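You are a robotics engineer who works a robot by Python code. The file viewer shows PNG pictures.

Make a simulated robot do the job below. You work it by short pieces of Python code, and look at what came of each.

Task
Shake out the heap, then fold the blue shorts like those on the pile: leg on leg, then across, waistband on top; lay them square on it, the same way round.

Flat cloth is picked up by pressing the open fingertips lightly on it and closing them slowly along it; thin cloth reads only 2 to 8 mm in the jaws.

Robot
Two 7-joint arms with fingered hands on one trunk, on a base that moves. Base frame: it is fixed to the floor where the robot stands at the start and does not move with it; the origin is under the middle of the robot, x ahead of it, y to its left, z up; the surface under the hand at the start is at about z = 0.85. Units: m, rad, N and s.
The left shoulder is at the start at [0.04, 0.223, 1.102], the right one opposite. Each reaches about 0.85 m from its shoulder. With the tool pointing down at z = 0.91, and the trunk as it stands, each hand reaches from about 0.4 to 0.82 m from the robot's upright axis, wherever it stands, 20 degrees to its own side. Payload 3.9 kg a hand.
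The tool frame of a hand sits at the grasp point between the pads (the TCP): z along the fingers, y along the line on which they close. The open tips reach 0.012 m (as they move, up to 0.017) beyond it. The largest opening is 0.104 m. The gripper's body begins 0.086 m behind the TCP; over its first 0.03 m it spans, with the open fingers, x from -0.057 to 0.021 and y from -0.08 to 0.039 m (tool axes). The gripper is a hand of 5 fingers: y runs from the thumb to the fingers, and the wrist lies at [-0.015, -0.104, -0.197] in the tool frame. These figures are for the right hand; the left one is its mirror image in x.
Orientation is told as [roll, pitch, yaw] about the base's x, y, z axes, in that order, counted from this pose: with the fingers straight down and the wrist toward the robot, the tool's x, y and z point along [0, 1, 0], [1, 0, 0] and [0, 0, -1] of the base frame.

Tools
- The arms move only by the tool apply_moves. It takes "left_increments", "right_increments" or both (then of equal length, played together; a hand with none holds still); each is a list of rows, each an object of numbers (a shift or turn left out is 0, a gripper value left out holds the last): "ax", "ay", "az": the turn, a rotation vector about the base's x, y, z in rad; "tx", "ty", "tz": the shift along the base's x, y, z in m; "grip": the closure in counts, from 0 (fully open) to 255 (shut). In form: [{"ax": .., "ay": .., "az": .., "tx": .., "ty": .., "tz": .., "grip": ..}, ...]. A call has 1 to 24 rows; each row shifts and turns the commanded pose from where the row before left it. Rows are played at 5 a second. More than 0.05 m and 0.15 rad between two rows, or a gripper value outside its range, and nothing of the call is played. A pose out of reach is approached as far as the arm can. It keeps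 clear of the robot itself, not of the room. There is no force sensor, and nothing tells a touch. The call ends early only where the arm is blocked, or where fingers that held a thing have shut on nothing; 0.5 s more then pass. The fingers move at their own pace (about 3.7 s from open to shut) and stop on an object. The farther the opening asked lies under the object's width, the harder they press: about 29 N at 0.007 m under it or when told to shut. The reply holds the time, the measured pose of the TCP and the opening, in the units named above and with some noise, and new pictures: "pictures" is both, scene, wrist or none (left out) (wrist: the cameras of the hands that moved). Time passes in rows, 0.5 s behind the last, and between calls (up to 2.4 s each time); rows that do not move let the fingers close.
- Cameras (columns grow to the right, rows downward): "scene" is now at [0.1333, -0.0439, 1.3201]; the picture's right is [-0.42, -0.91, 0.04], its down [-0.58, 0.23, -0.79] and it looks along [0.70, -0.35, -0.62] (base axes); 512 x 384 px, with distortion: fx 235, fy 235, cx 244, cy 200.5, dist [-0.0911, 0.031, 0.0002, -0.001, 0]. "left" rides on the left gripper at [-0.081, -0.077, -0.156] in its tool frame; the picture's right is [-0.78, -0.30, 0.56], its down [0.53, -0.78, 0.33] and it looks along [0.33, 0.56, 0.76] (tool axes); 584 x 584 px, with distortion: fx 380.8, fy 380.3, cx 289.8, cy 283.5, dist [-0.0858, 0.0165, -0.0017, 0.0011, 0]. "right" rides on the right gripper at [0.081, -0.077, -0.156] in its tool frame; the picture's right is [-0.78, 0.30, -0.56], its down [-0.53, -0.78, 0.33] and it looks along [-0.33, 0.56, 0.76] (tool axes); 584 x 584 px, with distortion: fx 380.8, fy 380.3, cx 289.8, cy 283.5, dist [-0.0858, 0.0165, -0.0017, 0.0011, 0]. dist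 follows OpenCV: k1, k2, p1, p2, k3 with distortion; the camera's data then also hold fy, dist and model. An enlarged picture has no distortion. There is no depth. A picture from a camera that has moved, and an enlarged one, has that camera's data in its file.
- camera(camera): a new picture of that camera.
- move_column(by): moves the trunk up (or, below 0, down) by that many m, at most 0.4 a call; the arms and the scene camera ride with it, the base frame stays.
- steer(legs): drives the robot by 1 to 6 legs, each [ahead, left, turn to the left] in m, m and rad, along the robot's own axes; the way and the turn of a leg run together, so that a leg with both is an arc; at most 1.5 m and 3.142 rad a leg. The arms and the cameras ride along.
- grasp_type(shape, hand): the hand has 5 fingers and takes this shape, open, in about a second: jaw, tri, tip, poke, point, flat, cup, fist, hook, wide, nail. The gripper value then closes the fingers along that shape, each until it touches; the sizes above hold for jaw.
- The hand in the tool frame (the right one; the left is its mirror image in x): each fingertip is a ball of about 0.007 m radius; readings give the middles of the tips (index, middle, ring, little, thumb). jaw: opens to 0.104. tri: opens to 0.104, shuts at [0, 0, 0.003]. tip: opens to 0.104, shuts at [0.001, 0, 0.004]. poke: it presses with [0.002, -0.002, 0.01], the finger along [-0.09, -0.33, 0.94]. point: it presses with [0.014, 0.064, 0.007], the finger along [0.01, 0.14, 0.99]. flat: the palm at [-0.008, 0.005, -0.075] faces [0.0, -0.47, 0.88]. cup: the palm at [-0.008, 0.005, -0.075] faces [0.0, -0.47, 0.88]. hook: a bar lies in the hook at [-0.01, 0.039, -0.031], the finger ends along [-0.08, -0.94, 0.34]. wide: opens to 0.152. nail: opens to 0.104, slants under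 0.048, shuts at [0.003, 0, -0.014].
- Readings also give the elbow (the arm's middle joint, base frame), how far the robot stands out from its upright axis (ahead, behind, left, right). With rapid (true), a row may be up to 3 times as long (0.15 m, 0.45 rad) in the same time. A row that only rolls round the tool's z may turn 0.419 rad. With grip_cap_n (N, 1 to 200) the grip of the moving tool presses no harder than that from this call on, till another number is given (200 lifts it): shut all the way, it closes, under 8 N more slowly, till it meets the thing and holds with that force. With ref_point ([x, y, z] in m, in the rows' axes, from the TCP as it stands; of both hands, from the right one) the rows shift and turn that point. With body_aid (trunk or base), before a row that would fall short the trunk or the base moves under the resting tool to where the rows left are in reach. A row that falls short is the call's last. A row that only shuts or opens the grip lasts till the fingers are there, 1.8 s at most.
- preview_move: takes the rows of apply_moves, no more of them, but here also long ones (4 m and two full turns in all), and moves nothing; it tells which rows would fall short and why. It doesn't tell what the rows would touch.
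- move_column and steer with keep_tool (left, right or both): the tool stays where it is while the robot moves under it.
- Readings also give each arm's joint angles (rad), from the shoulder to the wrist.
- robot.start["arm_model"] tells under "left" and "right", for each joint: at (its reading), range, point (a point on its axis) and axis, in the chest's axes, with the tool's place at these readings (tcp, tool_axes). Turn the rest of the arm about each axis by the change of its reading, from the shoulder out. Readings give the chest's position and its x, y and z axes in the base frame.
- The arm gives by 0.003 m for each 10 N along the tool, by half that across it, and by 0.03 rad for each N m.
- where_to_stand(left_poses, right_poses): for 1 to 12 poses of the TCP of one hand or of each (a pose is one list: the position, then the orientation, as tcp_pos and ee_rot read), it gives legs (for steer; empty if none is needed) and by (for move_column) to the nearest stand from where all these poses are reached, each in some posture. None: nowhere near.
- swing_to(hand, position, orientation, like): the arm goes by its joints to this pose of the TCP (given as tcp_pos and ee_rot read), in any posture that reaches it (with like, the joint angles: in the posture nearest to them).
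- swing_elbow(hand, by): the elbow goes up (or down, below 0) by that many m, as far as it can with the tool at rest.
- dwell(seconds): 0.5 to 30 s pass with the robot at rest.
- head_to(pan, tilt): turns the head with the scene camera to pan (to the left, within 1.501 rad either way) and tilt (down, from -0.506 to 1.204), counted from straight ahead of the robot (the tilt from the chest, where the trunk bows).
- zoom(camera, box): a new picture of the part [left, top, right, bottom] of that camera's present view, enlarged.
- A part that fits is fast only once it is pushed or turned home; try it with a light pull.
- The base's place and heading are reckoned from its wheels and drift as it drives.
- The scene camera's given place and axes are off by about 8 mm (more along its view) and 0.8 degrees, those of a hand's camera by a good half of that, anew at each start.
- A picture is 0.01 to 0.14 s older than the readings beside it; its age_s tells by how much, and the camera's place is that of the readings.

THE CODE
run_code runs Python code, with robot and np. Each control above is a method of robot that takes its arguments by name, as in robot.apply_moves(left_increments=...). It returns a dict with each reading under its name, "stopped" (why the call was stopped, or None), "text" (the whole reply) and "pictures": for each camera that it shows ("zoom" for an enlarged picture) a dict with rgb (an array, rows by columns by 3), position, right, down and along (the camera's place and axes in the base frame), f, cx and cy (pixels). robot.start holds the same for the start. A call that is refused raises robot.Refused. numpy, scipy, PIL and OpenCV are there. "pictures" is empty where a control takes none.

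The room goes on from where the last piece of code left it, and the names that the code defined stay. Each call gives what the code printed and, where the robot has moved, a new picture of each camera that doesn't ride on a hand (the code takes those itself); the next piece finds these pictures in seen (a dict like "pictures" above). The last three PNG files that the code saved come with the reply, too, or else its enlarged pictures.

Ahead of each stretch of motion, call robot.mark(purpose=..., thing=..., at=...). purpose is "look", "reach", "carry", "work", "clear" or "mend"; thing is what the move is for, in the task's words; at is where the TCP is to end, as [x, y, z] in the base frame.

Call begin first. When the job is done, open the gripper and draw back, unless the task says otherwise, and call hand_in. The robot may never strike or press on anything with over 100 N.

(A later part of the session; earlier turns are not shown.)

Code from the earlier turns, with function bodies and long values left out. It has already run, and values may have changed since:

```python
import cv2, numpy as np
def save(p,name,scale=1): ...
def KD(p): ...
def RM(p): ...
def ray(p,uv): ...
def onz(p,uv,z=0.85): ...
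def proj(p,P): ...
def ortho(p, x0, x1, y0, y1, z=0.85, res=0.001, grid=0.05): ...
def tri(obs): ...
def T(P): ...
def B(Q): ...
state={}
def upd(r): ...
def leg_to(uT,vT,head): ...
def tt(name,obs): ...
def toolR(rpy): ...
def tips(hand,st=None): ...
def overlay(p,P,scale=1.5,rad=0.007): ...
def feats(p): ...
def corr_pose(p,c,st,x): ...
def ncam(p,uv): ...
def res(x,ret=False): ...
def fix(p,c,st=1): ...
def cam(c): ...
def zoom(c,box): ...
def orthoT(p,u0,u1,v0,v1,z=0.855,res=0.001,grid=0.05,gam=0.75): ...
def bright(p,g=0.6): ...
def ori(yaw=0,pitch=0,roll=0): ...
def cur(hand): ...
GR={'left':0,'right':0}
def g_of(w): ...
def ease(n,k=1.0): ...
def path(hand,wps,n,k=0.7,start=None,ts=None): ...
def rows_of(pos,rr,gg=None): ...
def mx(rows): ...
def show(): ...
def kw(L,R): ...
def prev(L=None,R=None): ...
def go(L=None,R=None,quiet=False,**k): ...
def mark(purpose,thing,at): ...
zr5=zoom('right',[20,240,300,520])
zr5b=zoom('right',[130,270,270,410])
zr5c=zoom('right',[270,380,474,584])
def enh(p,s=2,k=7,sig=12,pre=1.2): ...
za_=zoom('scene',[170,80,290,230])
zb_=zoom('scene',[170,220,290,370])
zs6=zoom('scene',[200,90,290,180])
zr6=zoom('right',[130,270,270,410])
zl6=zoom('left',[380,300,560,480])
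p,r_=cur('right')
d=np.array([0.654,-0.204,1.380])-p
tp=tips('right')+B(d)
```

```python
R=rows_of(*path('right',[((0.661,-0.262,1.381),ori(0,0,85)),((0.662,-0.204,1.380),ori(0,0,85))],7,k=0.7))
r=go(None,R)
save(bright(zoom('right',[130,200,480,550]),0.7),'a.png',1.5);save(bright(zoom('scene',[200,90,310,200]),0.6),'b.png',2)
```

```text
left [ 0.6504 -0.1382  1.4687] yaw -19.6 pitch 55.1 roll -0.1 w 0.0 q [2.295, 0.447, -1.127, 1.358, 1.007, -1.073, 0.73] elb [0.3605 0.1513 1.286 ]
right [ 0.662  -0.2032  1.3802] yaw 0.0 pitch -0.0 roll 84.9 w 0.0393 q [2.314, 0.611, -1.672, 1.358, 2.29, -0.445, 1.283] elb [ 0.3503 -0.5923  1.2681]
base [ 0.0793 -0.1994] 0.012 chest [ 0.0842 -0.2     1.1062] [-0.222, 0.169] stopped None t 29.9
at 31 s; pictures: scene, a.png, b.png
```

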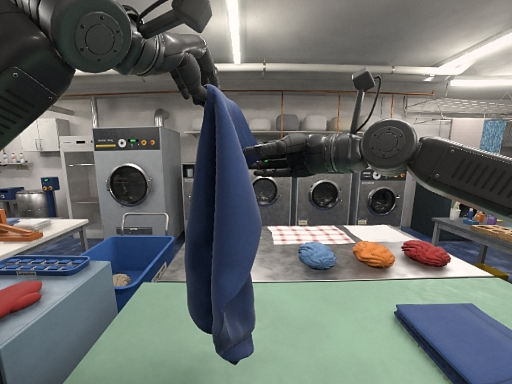

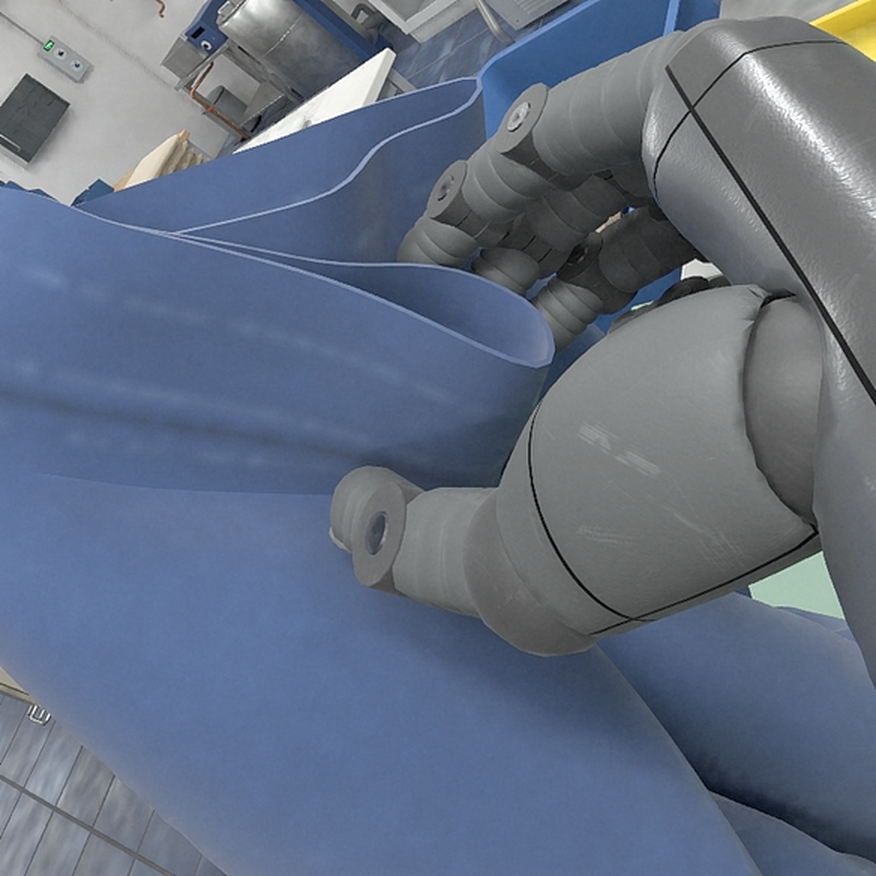

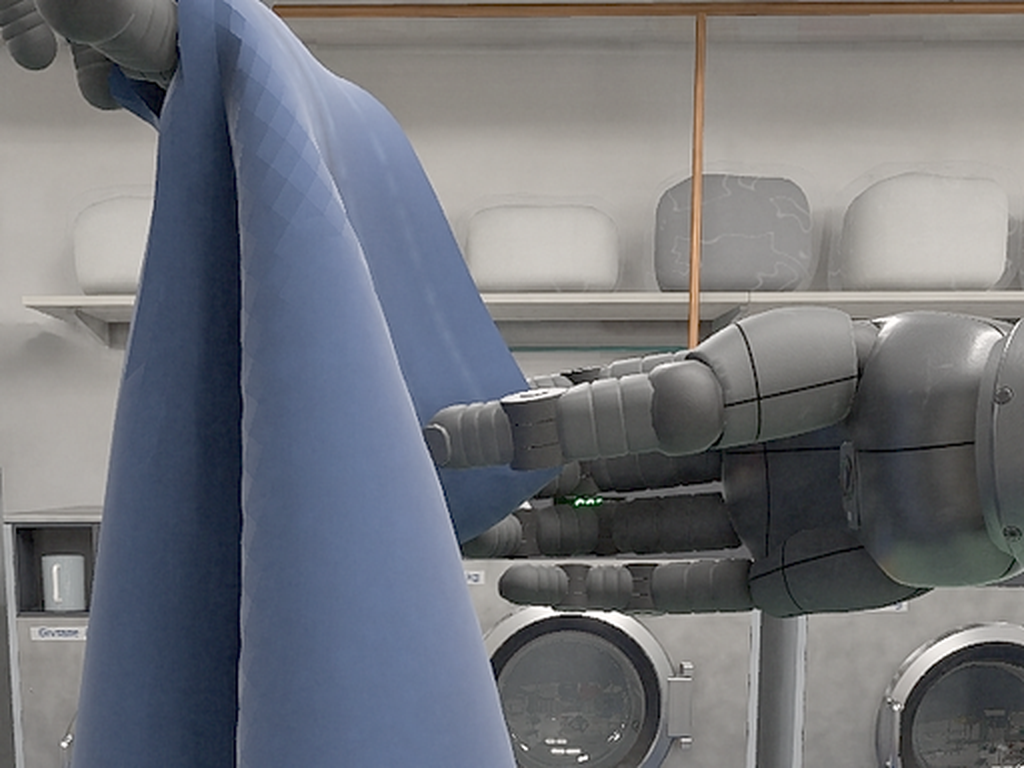

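```python
r=go(None,[dict(grip=255)]);print(state['right_fingertips'])
save(bright(zoom('right',[130,200,480,550]),0.7),'a.png',1.5);save(bright(zoom('scene',[200,90,310,200]),0.6),'b.png',2)
```

```text
left [ 0.6504 -0.1382  1.4687] yaw -19.6 pitch 55.1 roll -0.1 w 0.0 q [2.295, 0.447, -1.127, 1.358, 1.007, -1.073, 0.728] elb [0.3605 0.1513 1.286 ]
right [ 0.6617 -0.2036  1.3799] yaw 0.0 pitch -0.0 roll 85.0 w 0.0 q [2.314, 0.613, -1.674, 1.361, 2.29, -0.445, 1.283] elb [ 0.3503 -0.5923  1.2681]
base [ 0.0793 -0.1994] 0.012 chest [ 0.0842 -0.2     1.1062] [-0.222, 0.169] stopped None t 33.4
[[0.0057, 0.0067, 0.0052], [-0.0096, 0.0063, 0.0064], [-0.0266, -0.0005, 0.0014], [-0.0437, 0.0011, -0.0121], [0.0009, -0.0059, 0.0052]]
at 34 s; pictures: scene, a.png, b.png
```

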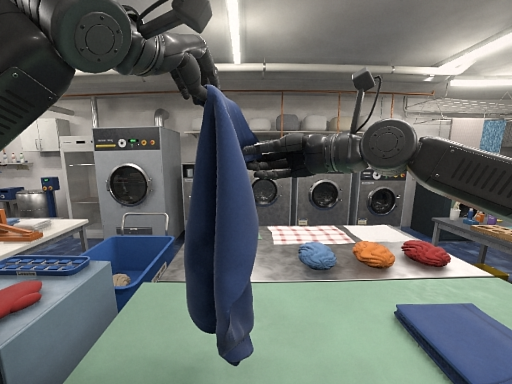

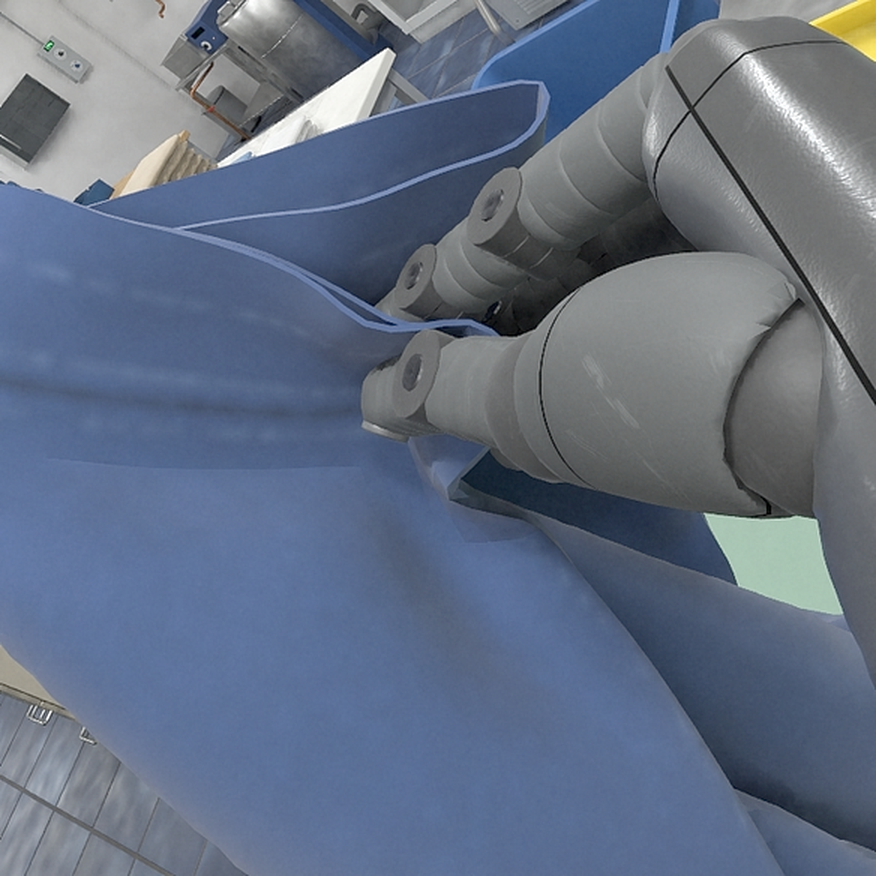

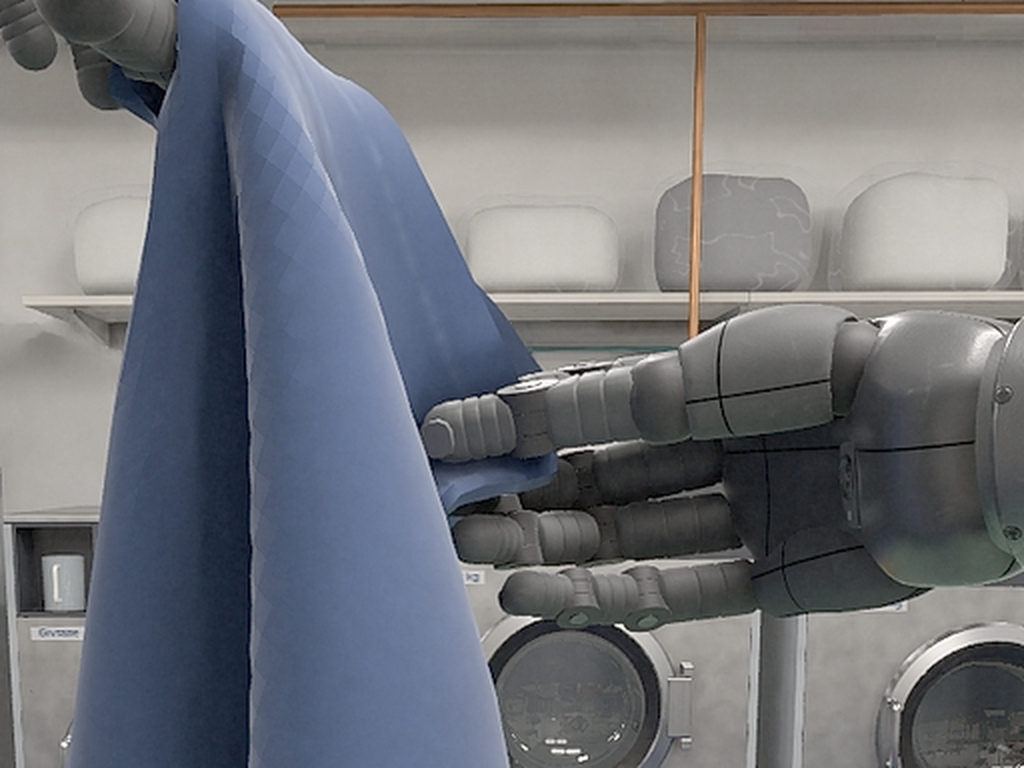

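```python
R=rows_of(*path('right',[((0.66,-0.235,1.45),ori(0,0,78)),((0.655,-0.225,1.525),ori(0,0,70))],8,k=0.7))
L=rows_of(*path('left',[((0.648,-0.15,1.445),ori(-20,55))],8,k=0.7))
t=prev(L,R)
if 'every row' in t:
    mark('work','shake out the blue shorts',(0.655,-0.225,1.525))
    r=go(L,R)
    save(bright(zoom('scene',[150,20,370,185]),0.6),'a.png',2);save(bright(cam('right'),0.7),'b.png',1.5)
```

```text
right hand would fall short: row 8 (row 8: the arm is stretched; short by 0.008 m and 0.017 rad; the last pose is in reach with the trunk moved by 0.1 m; with body_aid the robot looks for a place from which the rows are in reach) [(np.float64(0.0046), np.float64(0.001)), (np.float64(0.0252), np.float64(0.048))]
at 36 s; pictures: scene
```

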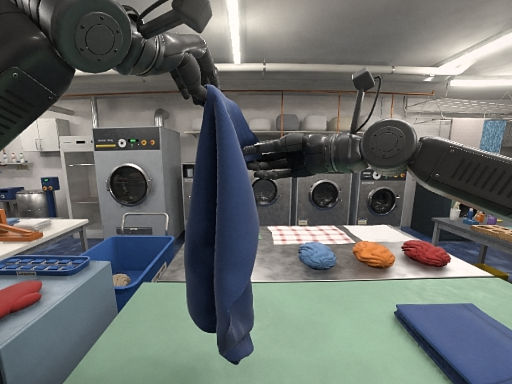

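```python
R=rows_of(*path('right',[((0.645,-0.235,1.45),ori(-5,0,82)),((0.625,-0.235,1.52),ori(-12,0,78))],8,k=0.7))
L=rows_of(*path('left',[((0.62,-0.158,1.448),ori(-20,55))],8,k=0.7))
t=prev(L,R)
if 'every row' in t:
    mark('work','shake out the blue shorts',(0.625,-0.235,1.52))
    r=go(L,R)
    save(bright(zoom('scene',[150,20,370,185]),0.6),'a.png',2);save(bright(cam('right'),0.7),'b.png',1.5)
```

```text
every row is in reach [(np.float64(0.0072), np.float64(0.001)), (np.float64(0.0252), np.float64(0.048))]
left [ 0.6198 -0.1579  1.4495] yaw -20.1 pitch 55.1 roll -0.1 w 0.0 q [2.286, 0.469, -1.126, 1.513, 0.962, -1.141, 0.852] elb [0.36   0.1576 1.282 ]
right [ 0.625  -0.2351  1.5199] yaw -12.0 pitch 0.1 roll 78.0 w 0.0 q [2.655, 0.454, -1.756, 1.018, 2.227, -0.822, 1.463] elb [ 0.2962 -0.5468  1.353 ]
base [ 0.0793 -0.1994] 0.012 chest [ 0.0837 -0.1999  1.1064] [-0.222, 0.169] stopped None t 38.2
at 39 s; pictures: scene, a.png, b.png
```

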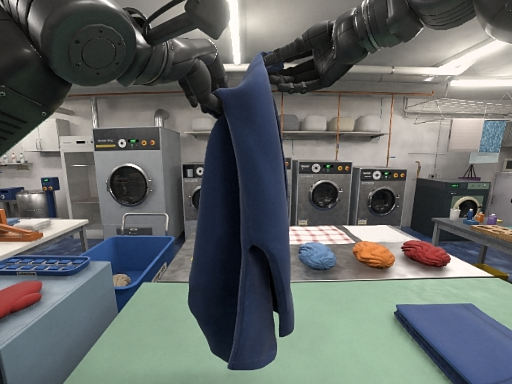

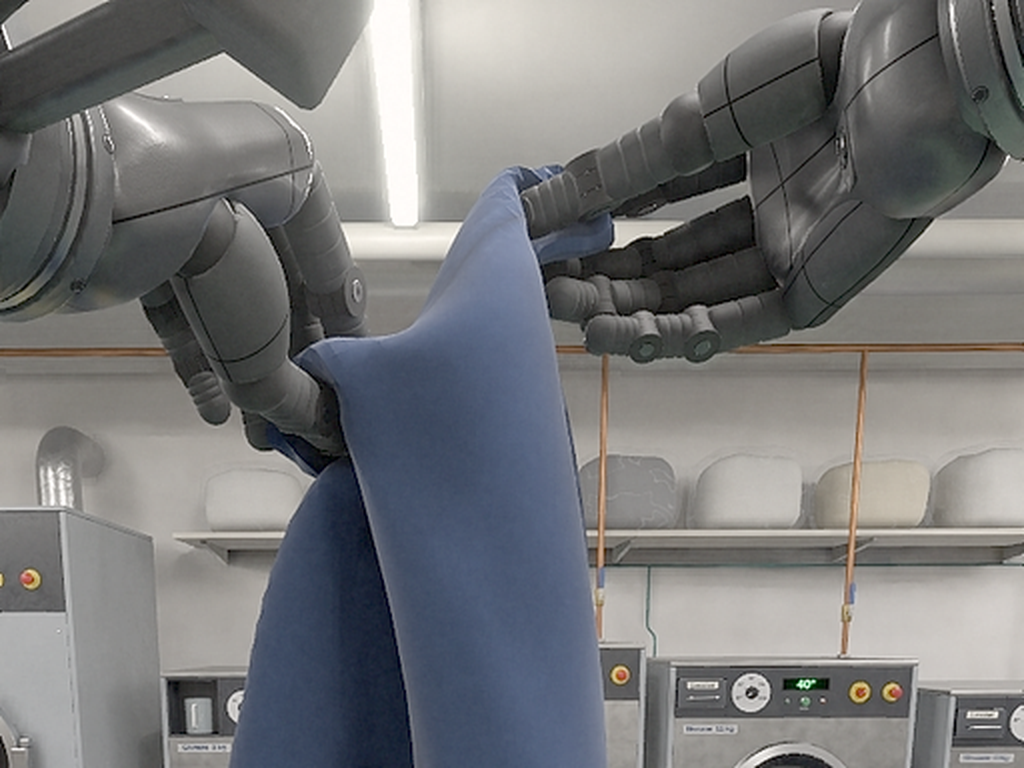

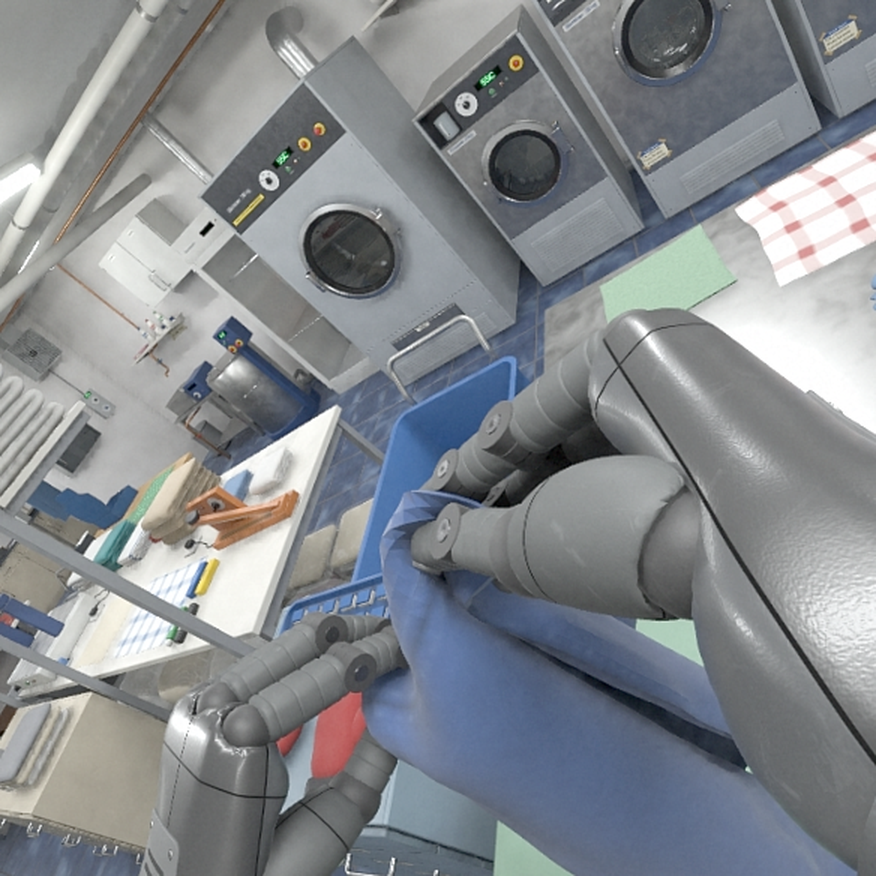

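```python
L=[dict(grip=int(g_of(0.05)))]
GR['left']=int(g_of(0.05))
L+=rows_of(*path('left',[((0.585,-0.09,1.455),ori(-22,52)),((0.55,0.02,1.36),ori(-25,45,-15))],9,k=0.7))
t=prev(L)
if 'every row' in t:
    mark('clear','waistband middle of the blue shorts',(0.55,0.02,1.36))
    r=go(L)
    r=upd(robot.dwell(seconds=1.0))
    zs7=zoom('scene',[150,40,400,384]);L7=cam('left');R7=cam('right')
    save(bright(zs7,0.55),'a.png',2);save(bright(L7,0.8),'b.png',1.6);save(bright(R7,0.7),'c.png',1.5)
```

```text
every row is in reach [(np.float64(0.034), np.float64(0.076))]
left [0.5498 0.0186 1.3592] yaw -24.9 pitch 45.0 roll -14.7 w 0.0513 q [2.016, 1.052, -0.864, 1.737, 1.677, -1.084, 0.428] elb [0.2796 0.3017 1.173 ]
right [ 0.6254 -0.2339  1.5198] yaw -12.0 pitch 0.1 roll 78.0 w 0.0 q [2.655, 0.454, -1.754, 1.014, 2.227, -0.822, 1.461] elb [ 0.2963 -0.5468  1.352 ]
base [ 0.0793 -0.1994] 0.012 chest [ 0.0836 -0.1988  1.1055] [-0.222, 0.169] stopped None t 45.3
at 47 s; pictures: scene, a.png, b.png, c.png
```

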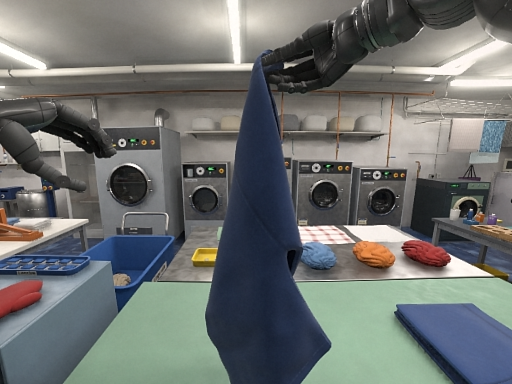

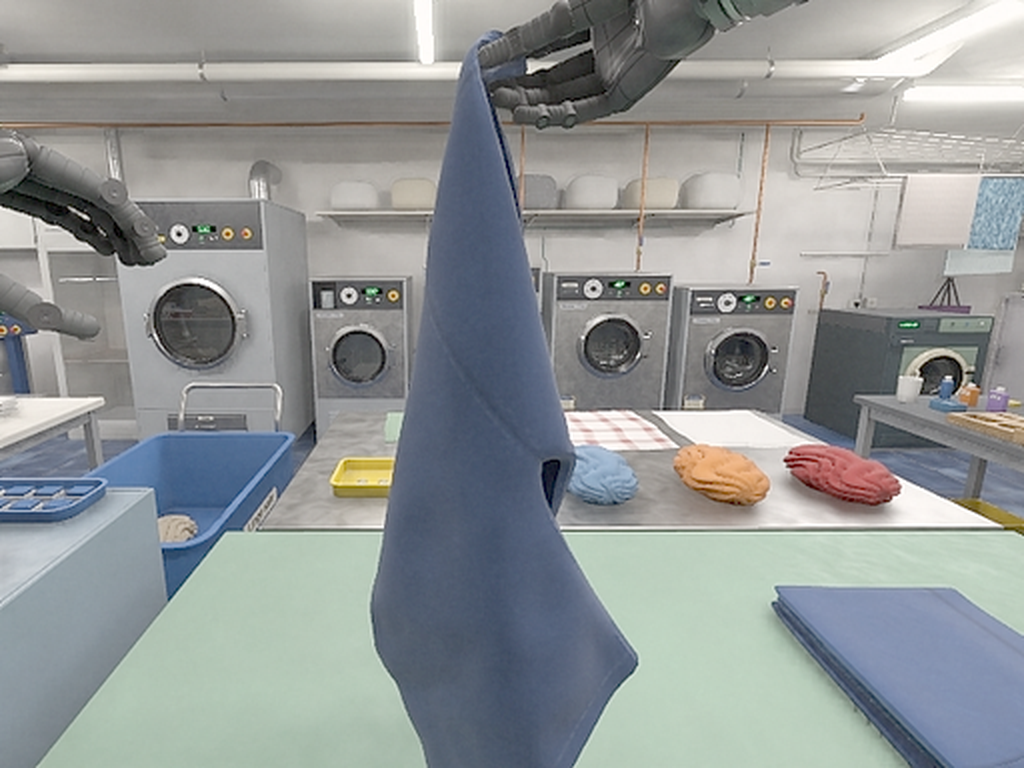

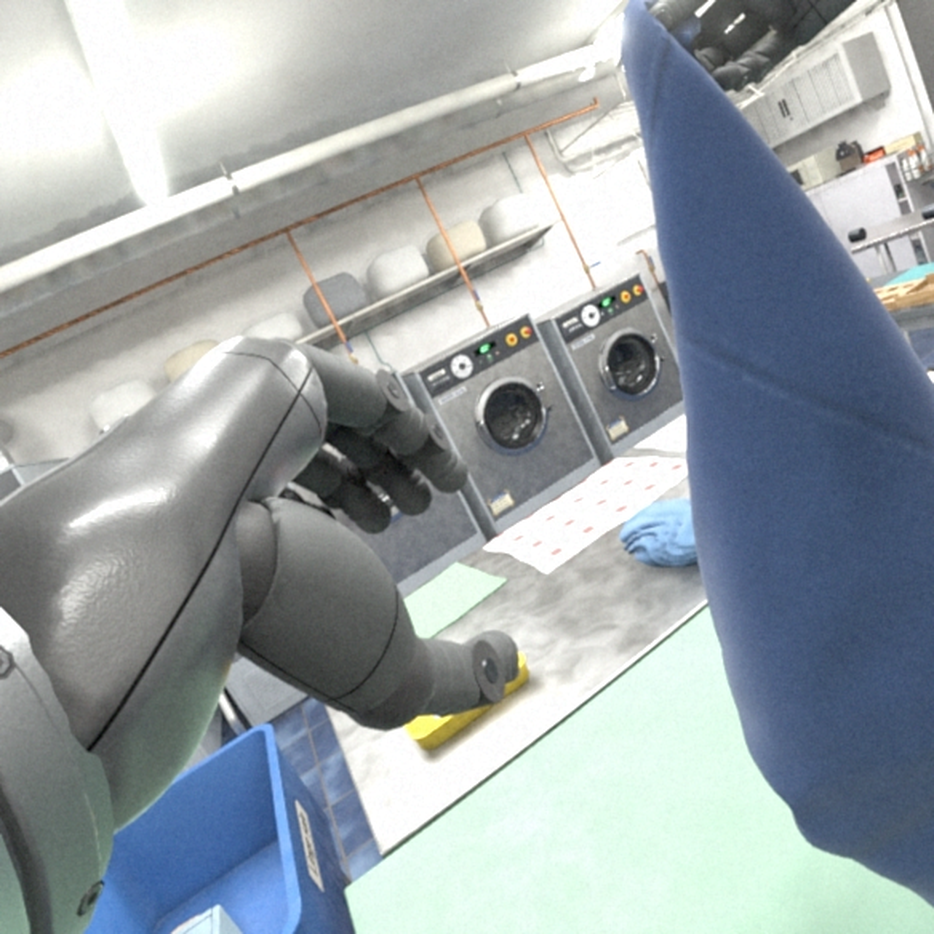

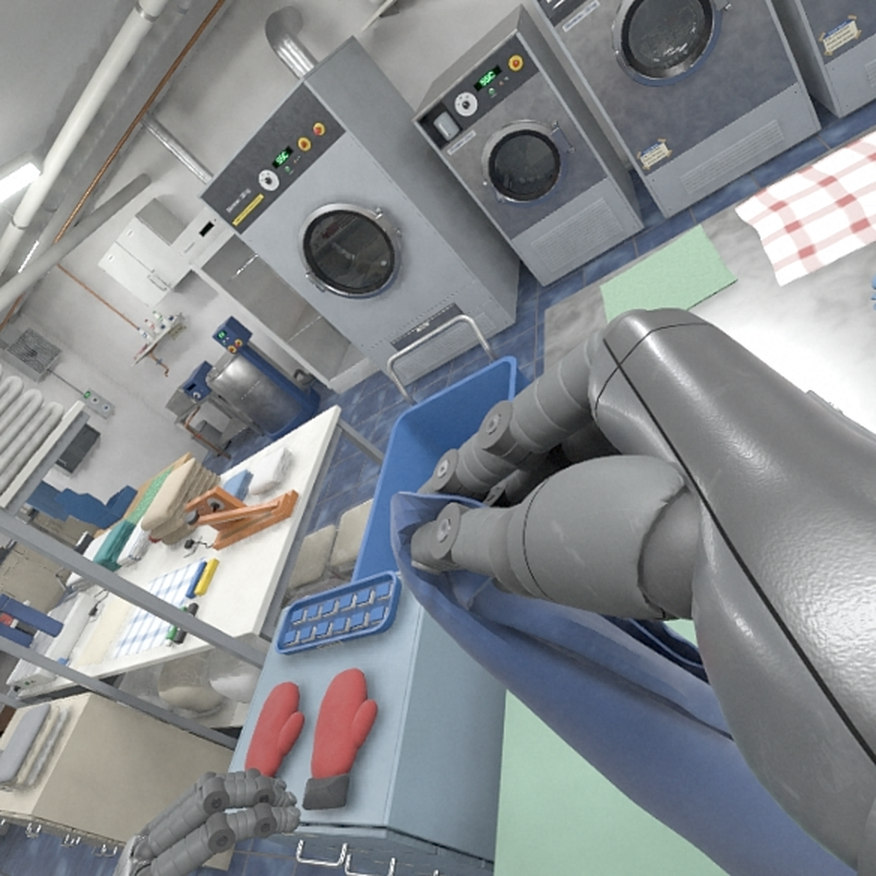

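```python
zr7=zoom('right',[340,360,564,584]);save(enh(zr7,1.5,k=2),'a.png')
zs7b=zoom('scene',[190,200,350,384]);save(enh(zs7b,2,k=3),'b.png')
zs7c=zoom('scene',[210,40,330,200]);save(enh(zs7c,2,k=3),'c.png')
for uv in [(630/1.5,625/1.5),(690/1.5,665/1.5)]:
    for z in (1.4,1.3,1.2,1.15): print(uv,T(onz(R7,[uv],z)[0]))
print(T(R7['position']))
```

```text
(420.0, 416.6666666666667) [ 0.6469 -0.2385  1.4   ]
(420.0, 416.6666666666667) [ 0.6993 -0.1925  1.3   ]
(420.0, 416.6666666666667) [ 0.7518 -0.1465  1.2   ]
(420.0, 416.6666666666667) [ 0.778  -0.1235  1.15  ]
(460.0, 443.3333333333333) [ 0.6248 -0.2628  1.4   ]
(460.0, 443.3333333333333) [ 0.6675 -0.2274  1.3   ]
(460.0, 443.3333333333333) [ 0.7103 -0.192   1.2   ]
(460.0, 443.3333333333333) [ 0.7316 -0.1743  1.15  ]
[ 0.5273 -0.3436  1.6282]
at 50 s; pictures: a.png, b.png, c.png
```

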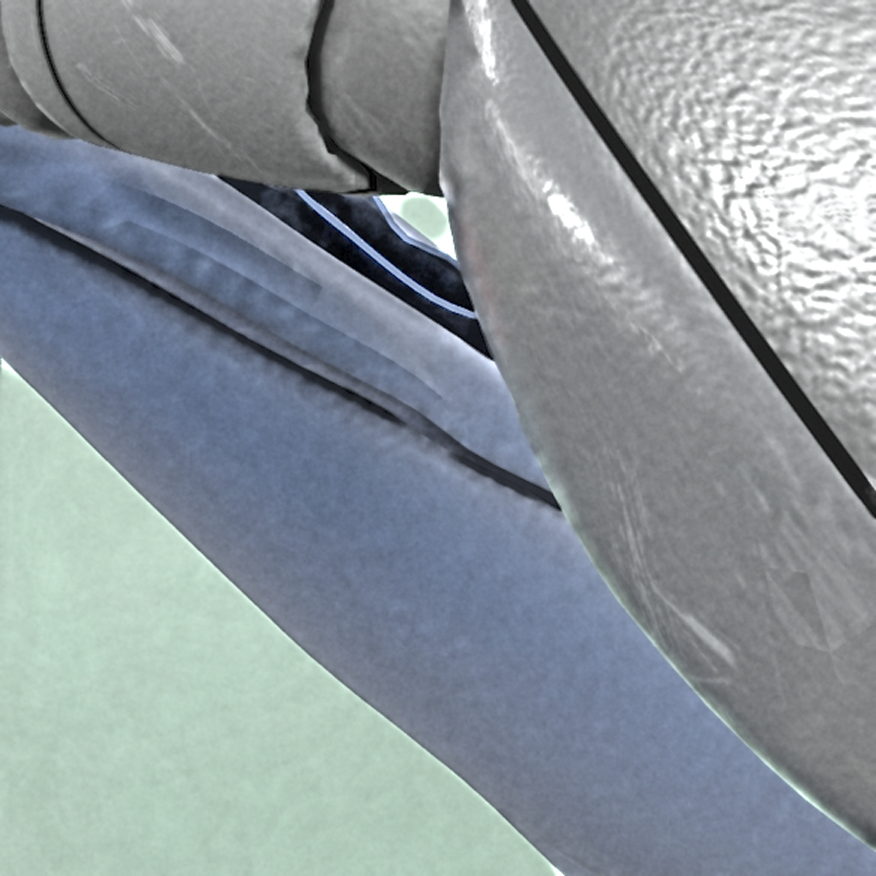

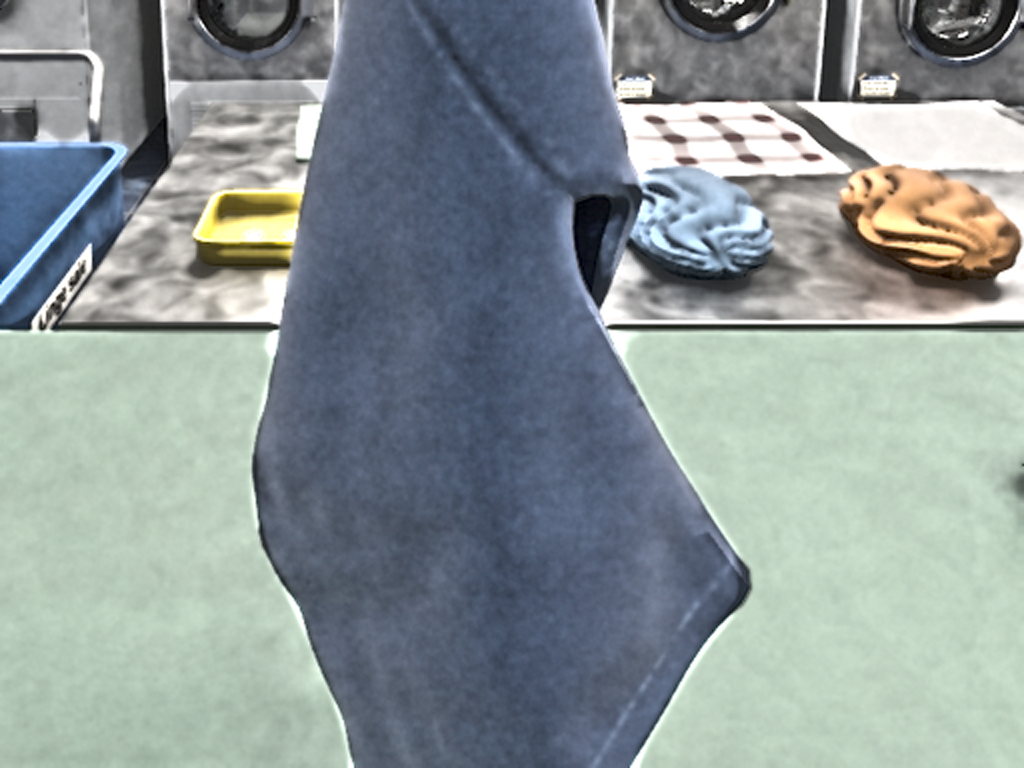

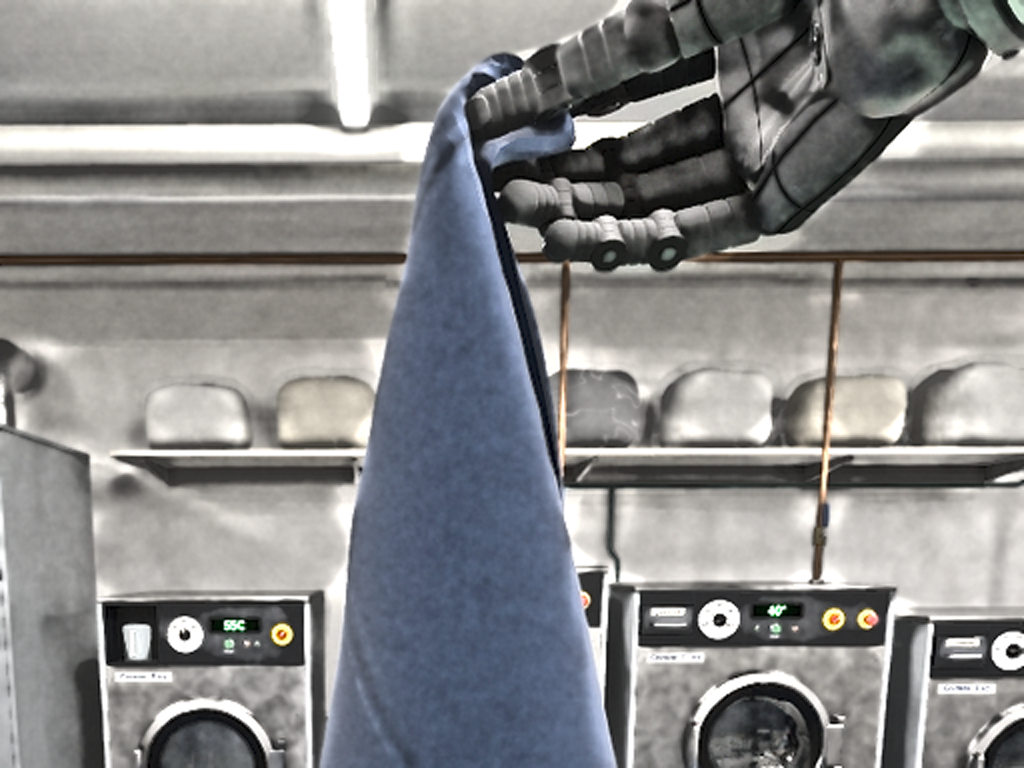

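```python
def test(hand,pos,o,n=12):
    rows=rows_of(*path(hand,[(pos,o)],n))
    t=robot.preview_move(**{hand+'_increments':rows})['text'].split('\n')[0]
    return t[:170]
for pos,o in [((0.52,-0.28,1.52),(50,0,75)),((0.50,-0.30,1.50),(65,0,70)),((0.48,-0.30,1.50),(75,0,75)),((0.52,-0.28,1.46),(50,0,45)),((0.52,-0.28,1.46),(70,0,55)),((0.52,-0.28,1.42),(70,0,35)),((0.55,-0.28,1.44),(30,0,40))]:
    print(pos,o,test('right',pos,ori(*o)))
```

```text
(0.52, -0.28, 1.52) (50, 0, 75) right hand would fall short: row 8, 9, 10, 11 (row 8: the arm is stretched; short by 0.004 m and 0.035 rad; the last pose is in reach with the trunk moved by 0.1 m; with 
(0.5, -0.3, 1.5) (65, 0, 70) right hand would fall short: row 7, 8, 9, 10, 11, 12 (row 7: joint 4 at its end (1 is at the shoulder); short by 0.005 m and 0.052 rad; the last pose is in reach with the
(0.48, -0.3, 1.5) (75, 0, 75) right hand would fall short: row 7, 8, 9, 10, 11, 12 (row 7: joint 4 at its end (1 is at the shoulder); short by 0.008 m and 0.087 rad; the last pose is in reach with the
(0.52, -0.28, 1.46) (50, 0, 45) right hand would fall short: row 8, 9, 10, 11 (row 8: the arm is stretched; short by 0.003 m and 0.035 rad; the last pose is in reach with the trunk moved by 0.15 m; with
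(0.52, -0.28, 1.46) (70, 0, 55) right hand would fall short: row 7, 8, 9, 10, 11, 12 (row 7: joint 4 at its end (1 is at the shoulder); short by 0.012 m and 0.157 rad; the last pose is in reach with the
(0.52, -0.28, 1.42) (70, 0, 35) right hand would fall short: row 7, 8, 9, 10, 11, 12 (row 7: joint 4 at its end (1 is at the shoulder); short by 0.005 m and 0.07 rad; the last pose is in reach with the 
(0.55, -0.28, 1.44) (30, 0, 40) every row is in reach
at 53 s; pictures: scene
```

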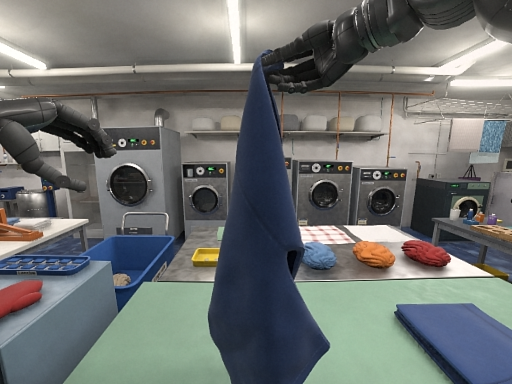

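```python
mark('work','shake out the blue shorts',cur('right')[0])
r=upd(robot.move_column(by=0.14,keep_tool='both'));show();print(state['chest axes'],state['stands out'])
for pos,o in [((0.54,-0.28,1.54),(50,0,75)),((0.52,-0.30,1.54),(65,0,70)),((0.50,-0.30,1.53),(75,0,75)),((0.52,-0.28,1.53),(50,0,50)),((0.50,-0.30,1.52),(70,0,55)),((0.50,-0.30,1.52),(85,0,60))]:
    print(pos,o,test('right',pos,ori(*o)))
```

```text
left [0.5498 0.0188 1.3591] yaw -25.3 pitch 45.0 roll -14.8 w 0.0513 q [1.578, 1.286, -0.969, 2.011, 1.621, -0.674, 0.384] elb [0.1965 0.3339 1.259 ]
right [ 0.6251 -0.234   1.5192] yaw -12.1 pitch 0.1 roll 78.1 w 0.0 q [2.519, 0.637, -2.011, 1.503, 2.066, -0.403, 1.656] elb [ 0.2641 -0.6016  1.464 ]
base [ 0.0793 -0.1994] 0.012 chest [ 0.0544 -0.199   1.2466] [-0.362, 0.029] stopped None t 55.5
[[0.9242, -0.3818, -0.0053], [0.3818, 0.9243, -0.0008], [0.0052, -0.0013, 1.0]] [0.58, 0.33, 0.61, 0.48]
(0.54, -0.28, 1.54) (50, 0, 75) every row is in reach
(0.52, -0.3, 1.54) (65, 0, 70) right hand would fall short: row 10, 11, 12 (row 10: joint 4, 6 at its end (1 is at the shoulder); short by 0.007 m and 0.087 rad; no clear posture reaches the last pose 
(0.5, -0.3, 1.53) (75, 0, 75) right hand would fall short: row 10, 11, 12 (row 10: joint 6 at its end (1 is at the shoulder); short by 0.009 m and 0.105 rad; no clear posture reaches the last pose fro
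(0.52, -0.28, 1.53) (50, 0, 50) every row is in reach
(0.5, -0.3, 1.52) (70, 0, 55) right hand would fall short: row 10, 11, 12 (row 10: joint 5, 6 at its end (1 is at the shoulder); short by 0.005 m and 0.07 rad; no clear posture reaches the last pose f
(0.5, -0.3, 1.52) (85, 0, 60) right hand would fall short: row 8, 9, 10, 11, 12 (row 8: joint 4, 6 at its end (1 is at the shoulder); short by 0.004 m and 0.052 rad; no clear posture reaches the last
at 56 s; pictures: scene
```

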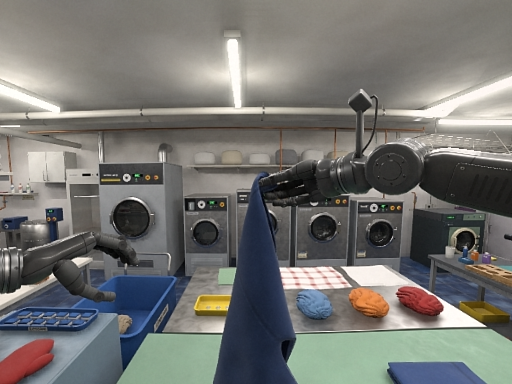

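```python
R=rows_of(*path('right',[((0.525,-0.275,1.535),ori(52,0,55))],16,k=0.9))
L=rows_of(*path('left',[((0.58,-0.04,1.24),ori(-10,0,-80),g_of(0.05))],16,k=0.6))
t=prev(L,R)
if 'every row' in t:
    mark('reach','second waistband corner of the blue shorts',(0.58,-0.04,1.24))
    r=go(L,R)
    r=upd(robot.head_to(pan=0.0,tilt=0.6))
    S8=cam('scene');L8=cam('left');R8=cam('right')
    save(bright(S8,0.6),'a.png',2);save(bright(L8,0.8),'b.png',1.6);save(bright(R8,0.7),'c.png',1.5)
```

```text
every row is in reach [(np.float64(0.0114), np.float64(0.108)), (np.float64(0.0103), np.float64(0.111))]
left [ 0.5798 -0.0411  1.2401] yaw -9.7 pitch -0.0 roll -80.0 w 0.0513 q [1.168, 1.087, -0.99, 1.721, 2.4, -0.653, 0.508] elb [0.2468 0.3074 1.193 ]
right [ 0.5275 -0.2743  1.5362] yaw 51.0 pitch 0.5 roll 55.4 w 0.0 q [2.218, 0.124, -1.185, 0.115, 2.463, -1.976, 0.187] elb [ 0.3522 -0.4428  1.451 ]
base [ 0.0793 -0.1995] 0.012 chest [ 0.0554 -0.199   1.248 ] [-0.362, 0.029] stopped None t 60.1
at 62 s; pictures: scene, a.png, b.png, c.png
```

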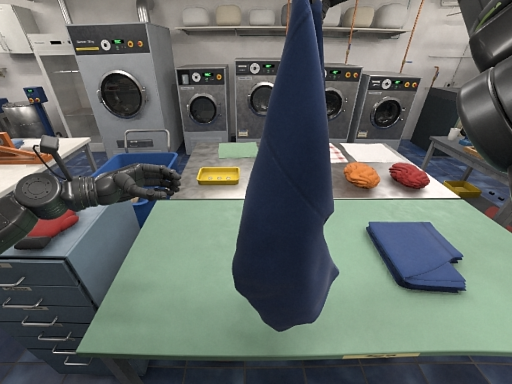

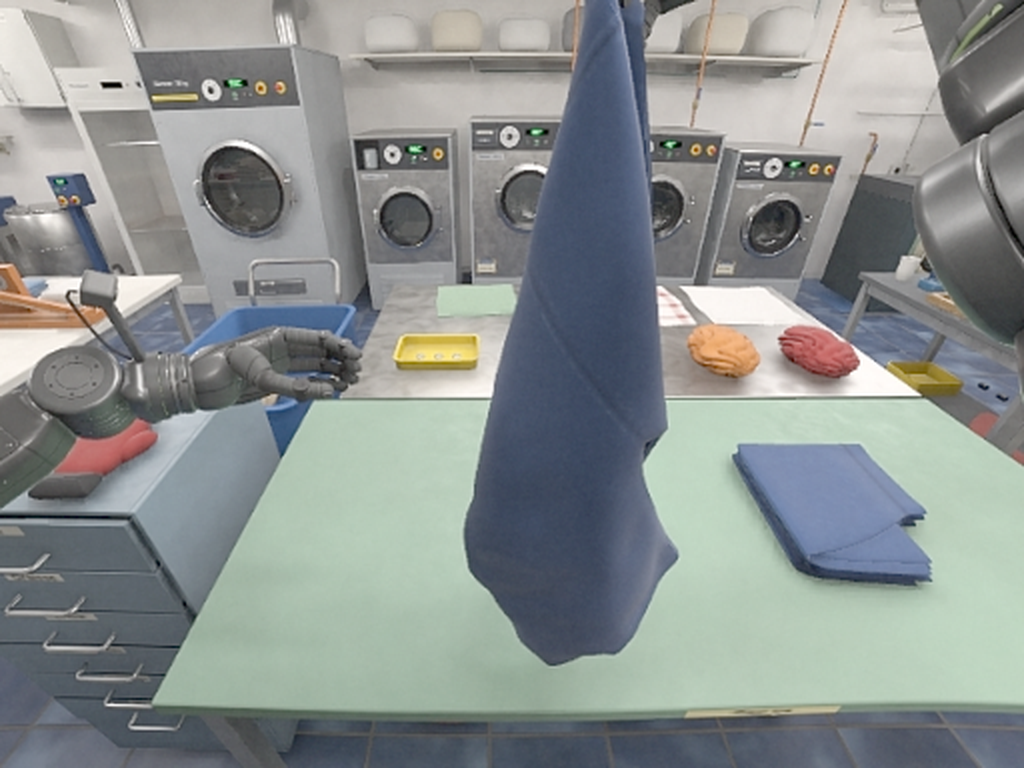

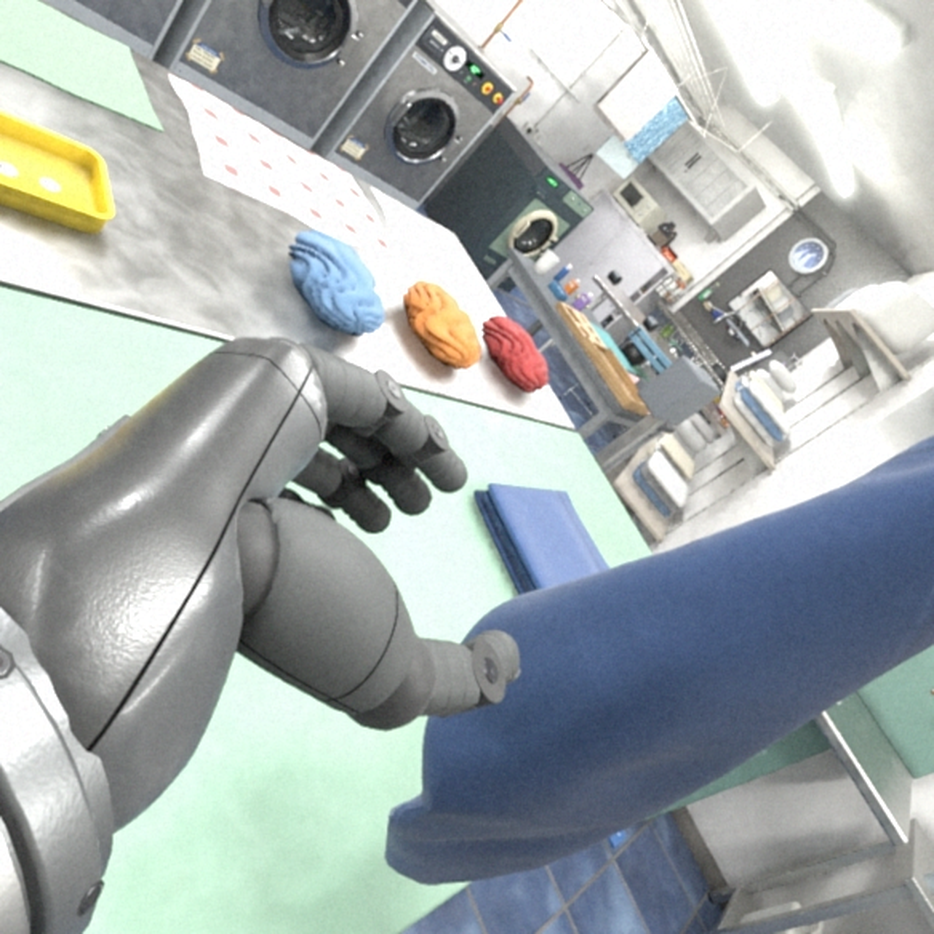

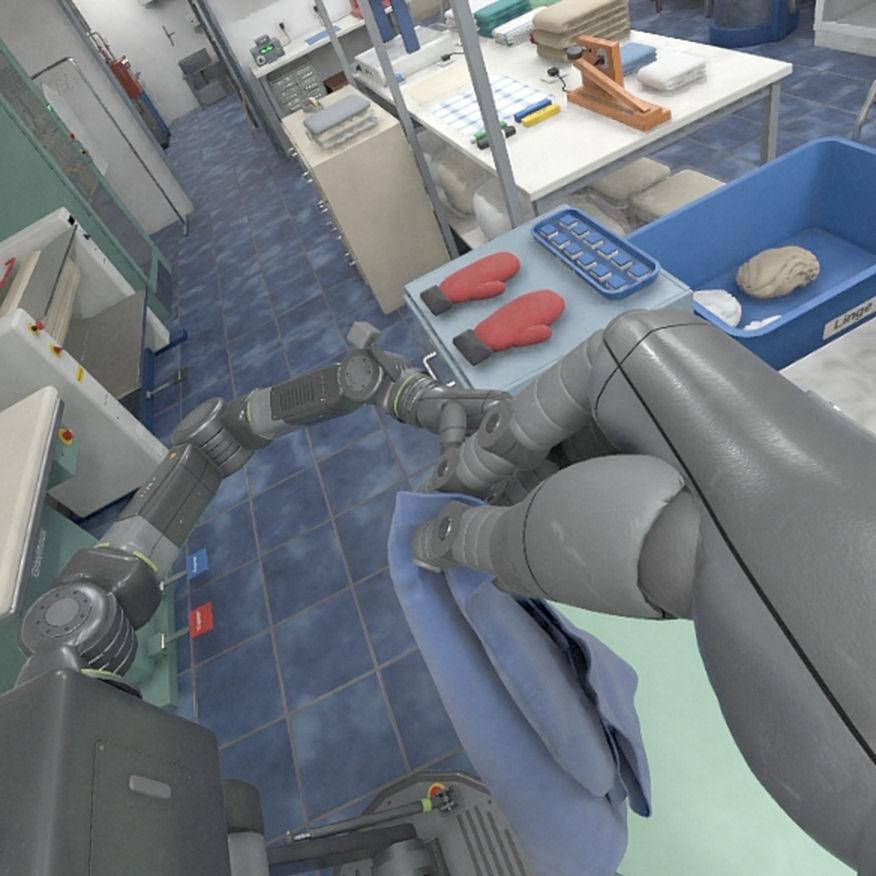

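```python
zr8=zoom('right',[270,370,484,584]);save(enh(zr8,1.7,k=2),'a.png')
save(bright(zoom('scene',[215,0,375,180]),0.55),'b.png',2)
for uv in [(648/1.5,815/1.5),(636/1.5,672/1.5),(610/1.5,795/1.5)]:
    for z in (1.3,1.2,1.15,1.05): print(uv,T(onz(R8,[uv],z)[0]))
print(T(R8['position']))
```

```text
(432.0, 543.3333333333334) [ 0.5465 -0.3382  1.3   ]
(432.0, 543.3333333333334) [ 0.5483 -0.3277  1.2   ]
(432.0, 543.3333333333334) [ 0.5492 -0.3224  1.15  ]
(432.0, 543.3333333333334) [ 0.551  -0.3119  1.05  ]
(424.0, 448.0) [ 0.5827 -0.2677  1.3   ]
(424.0, 448.0) [ 0.5939 -0.2389  1.2   ]
(424.0, 448.0) [ 0.5995 -0.2245  1.15  ]
(424.0, 448.0) [ 0.6107 -0.1957  1.05  ]
(406.6666666666667, 530.0) [ 0.5328 -0.3209  1.3   ]
(406.6666666666667, 530.0) [ 0.5311 -0.3059  1.2   ]
(406.6666666666667, 530.0) [ 0.5302 -0.2984  1.15  ]
(406.6666666666667, 530.0) [ 0.5285 -0.2834  1.05  ]
[ 0.5394 -0.3788  1.6857]
at 63 s; pictures: a.png, b.png
```

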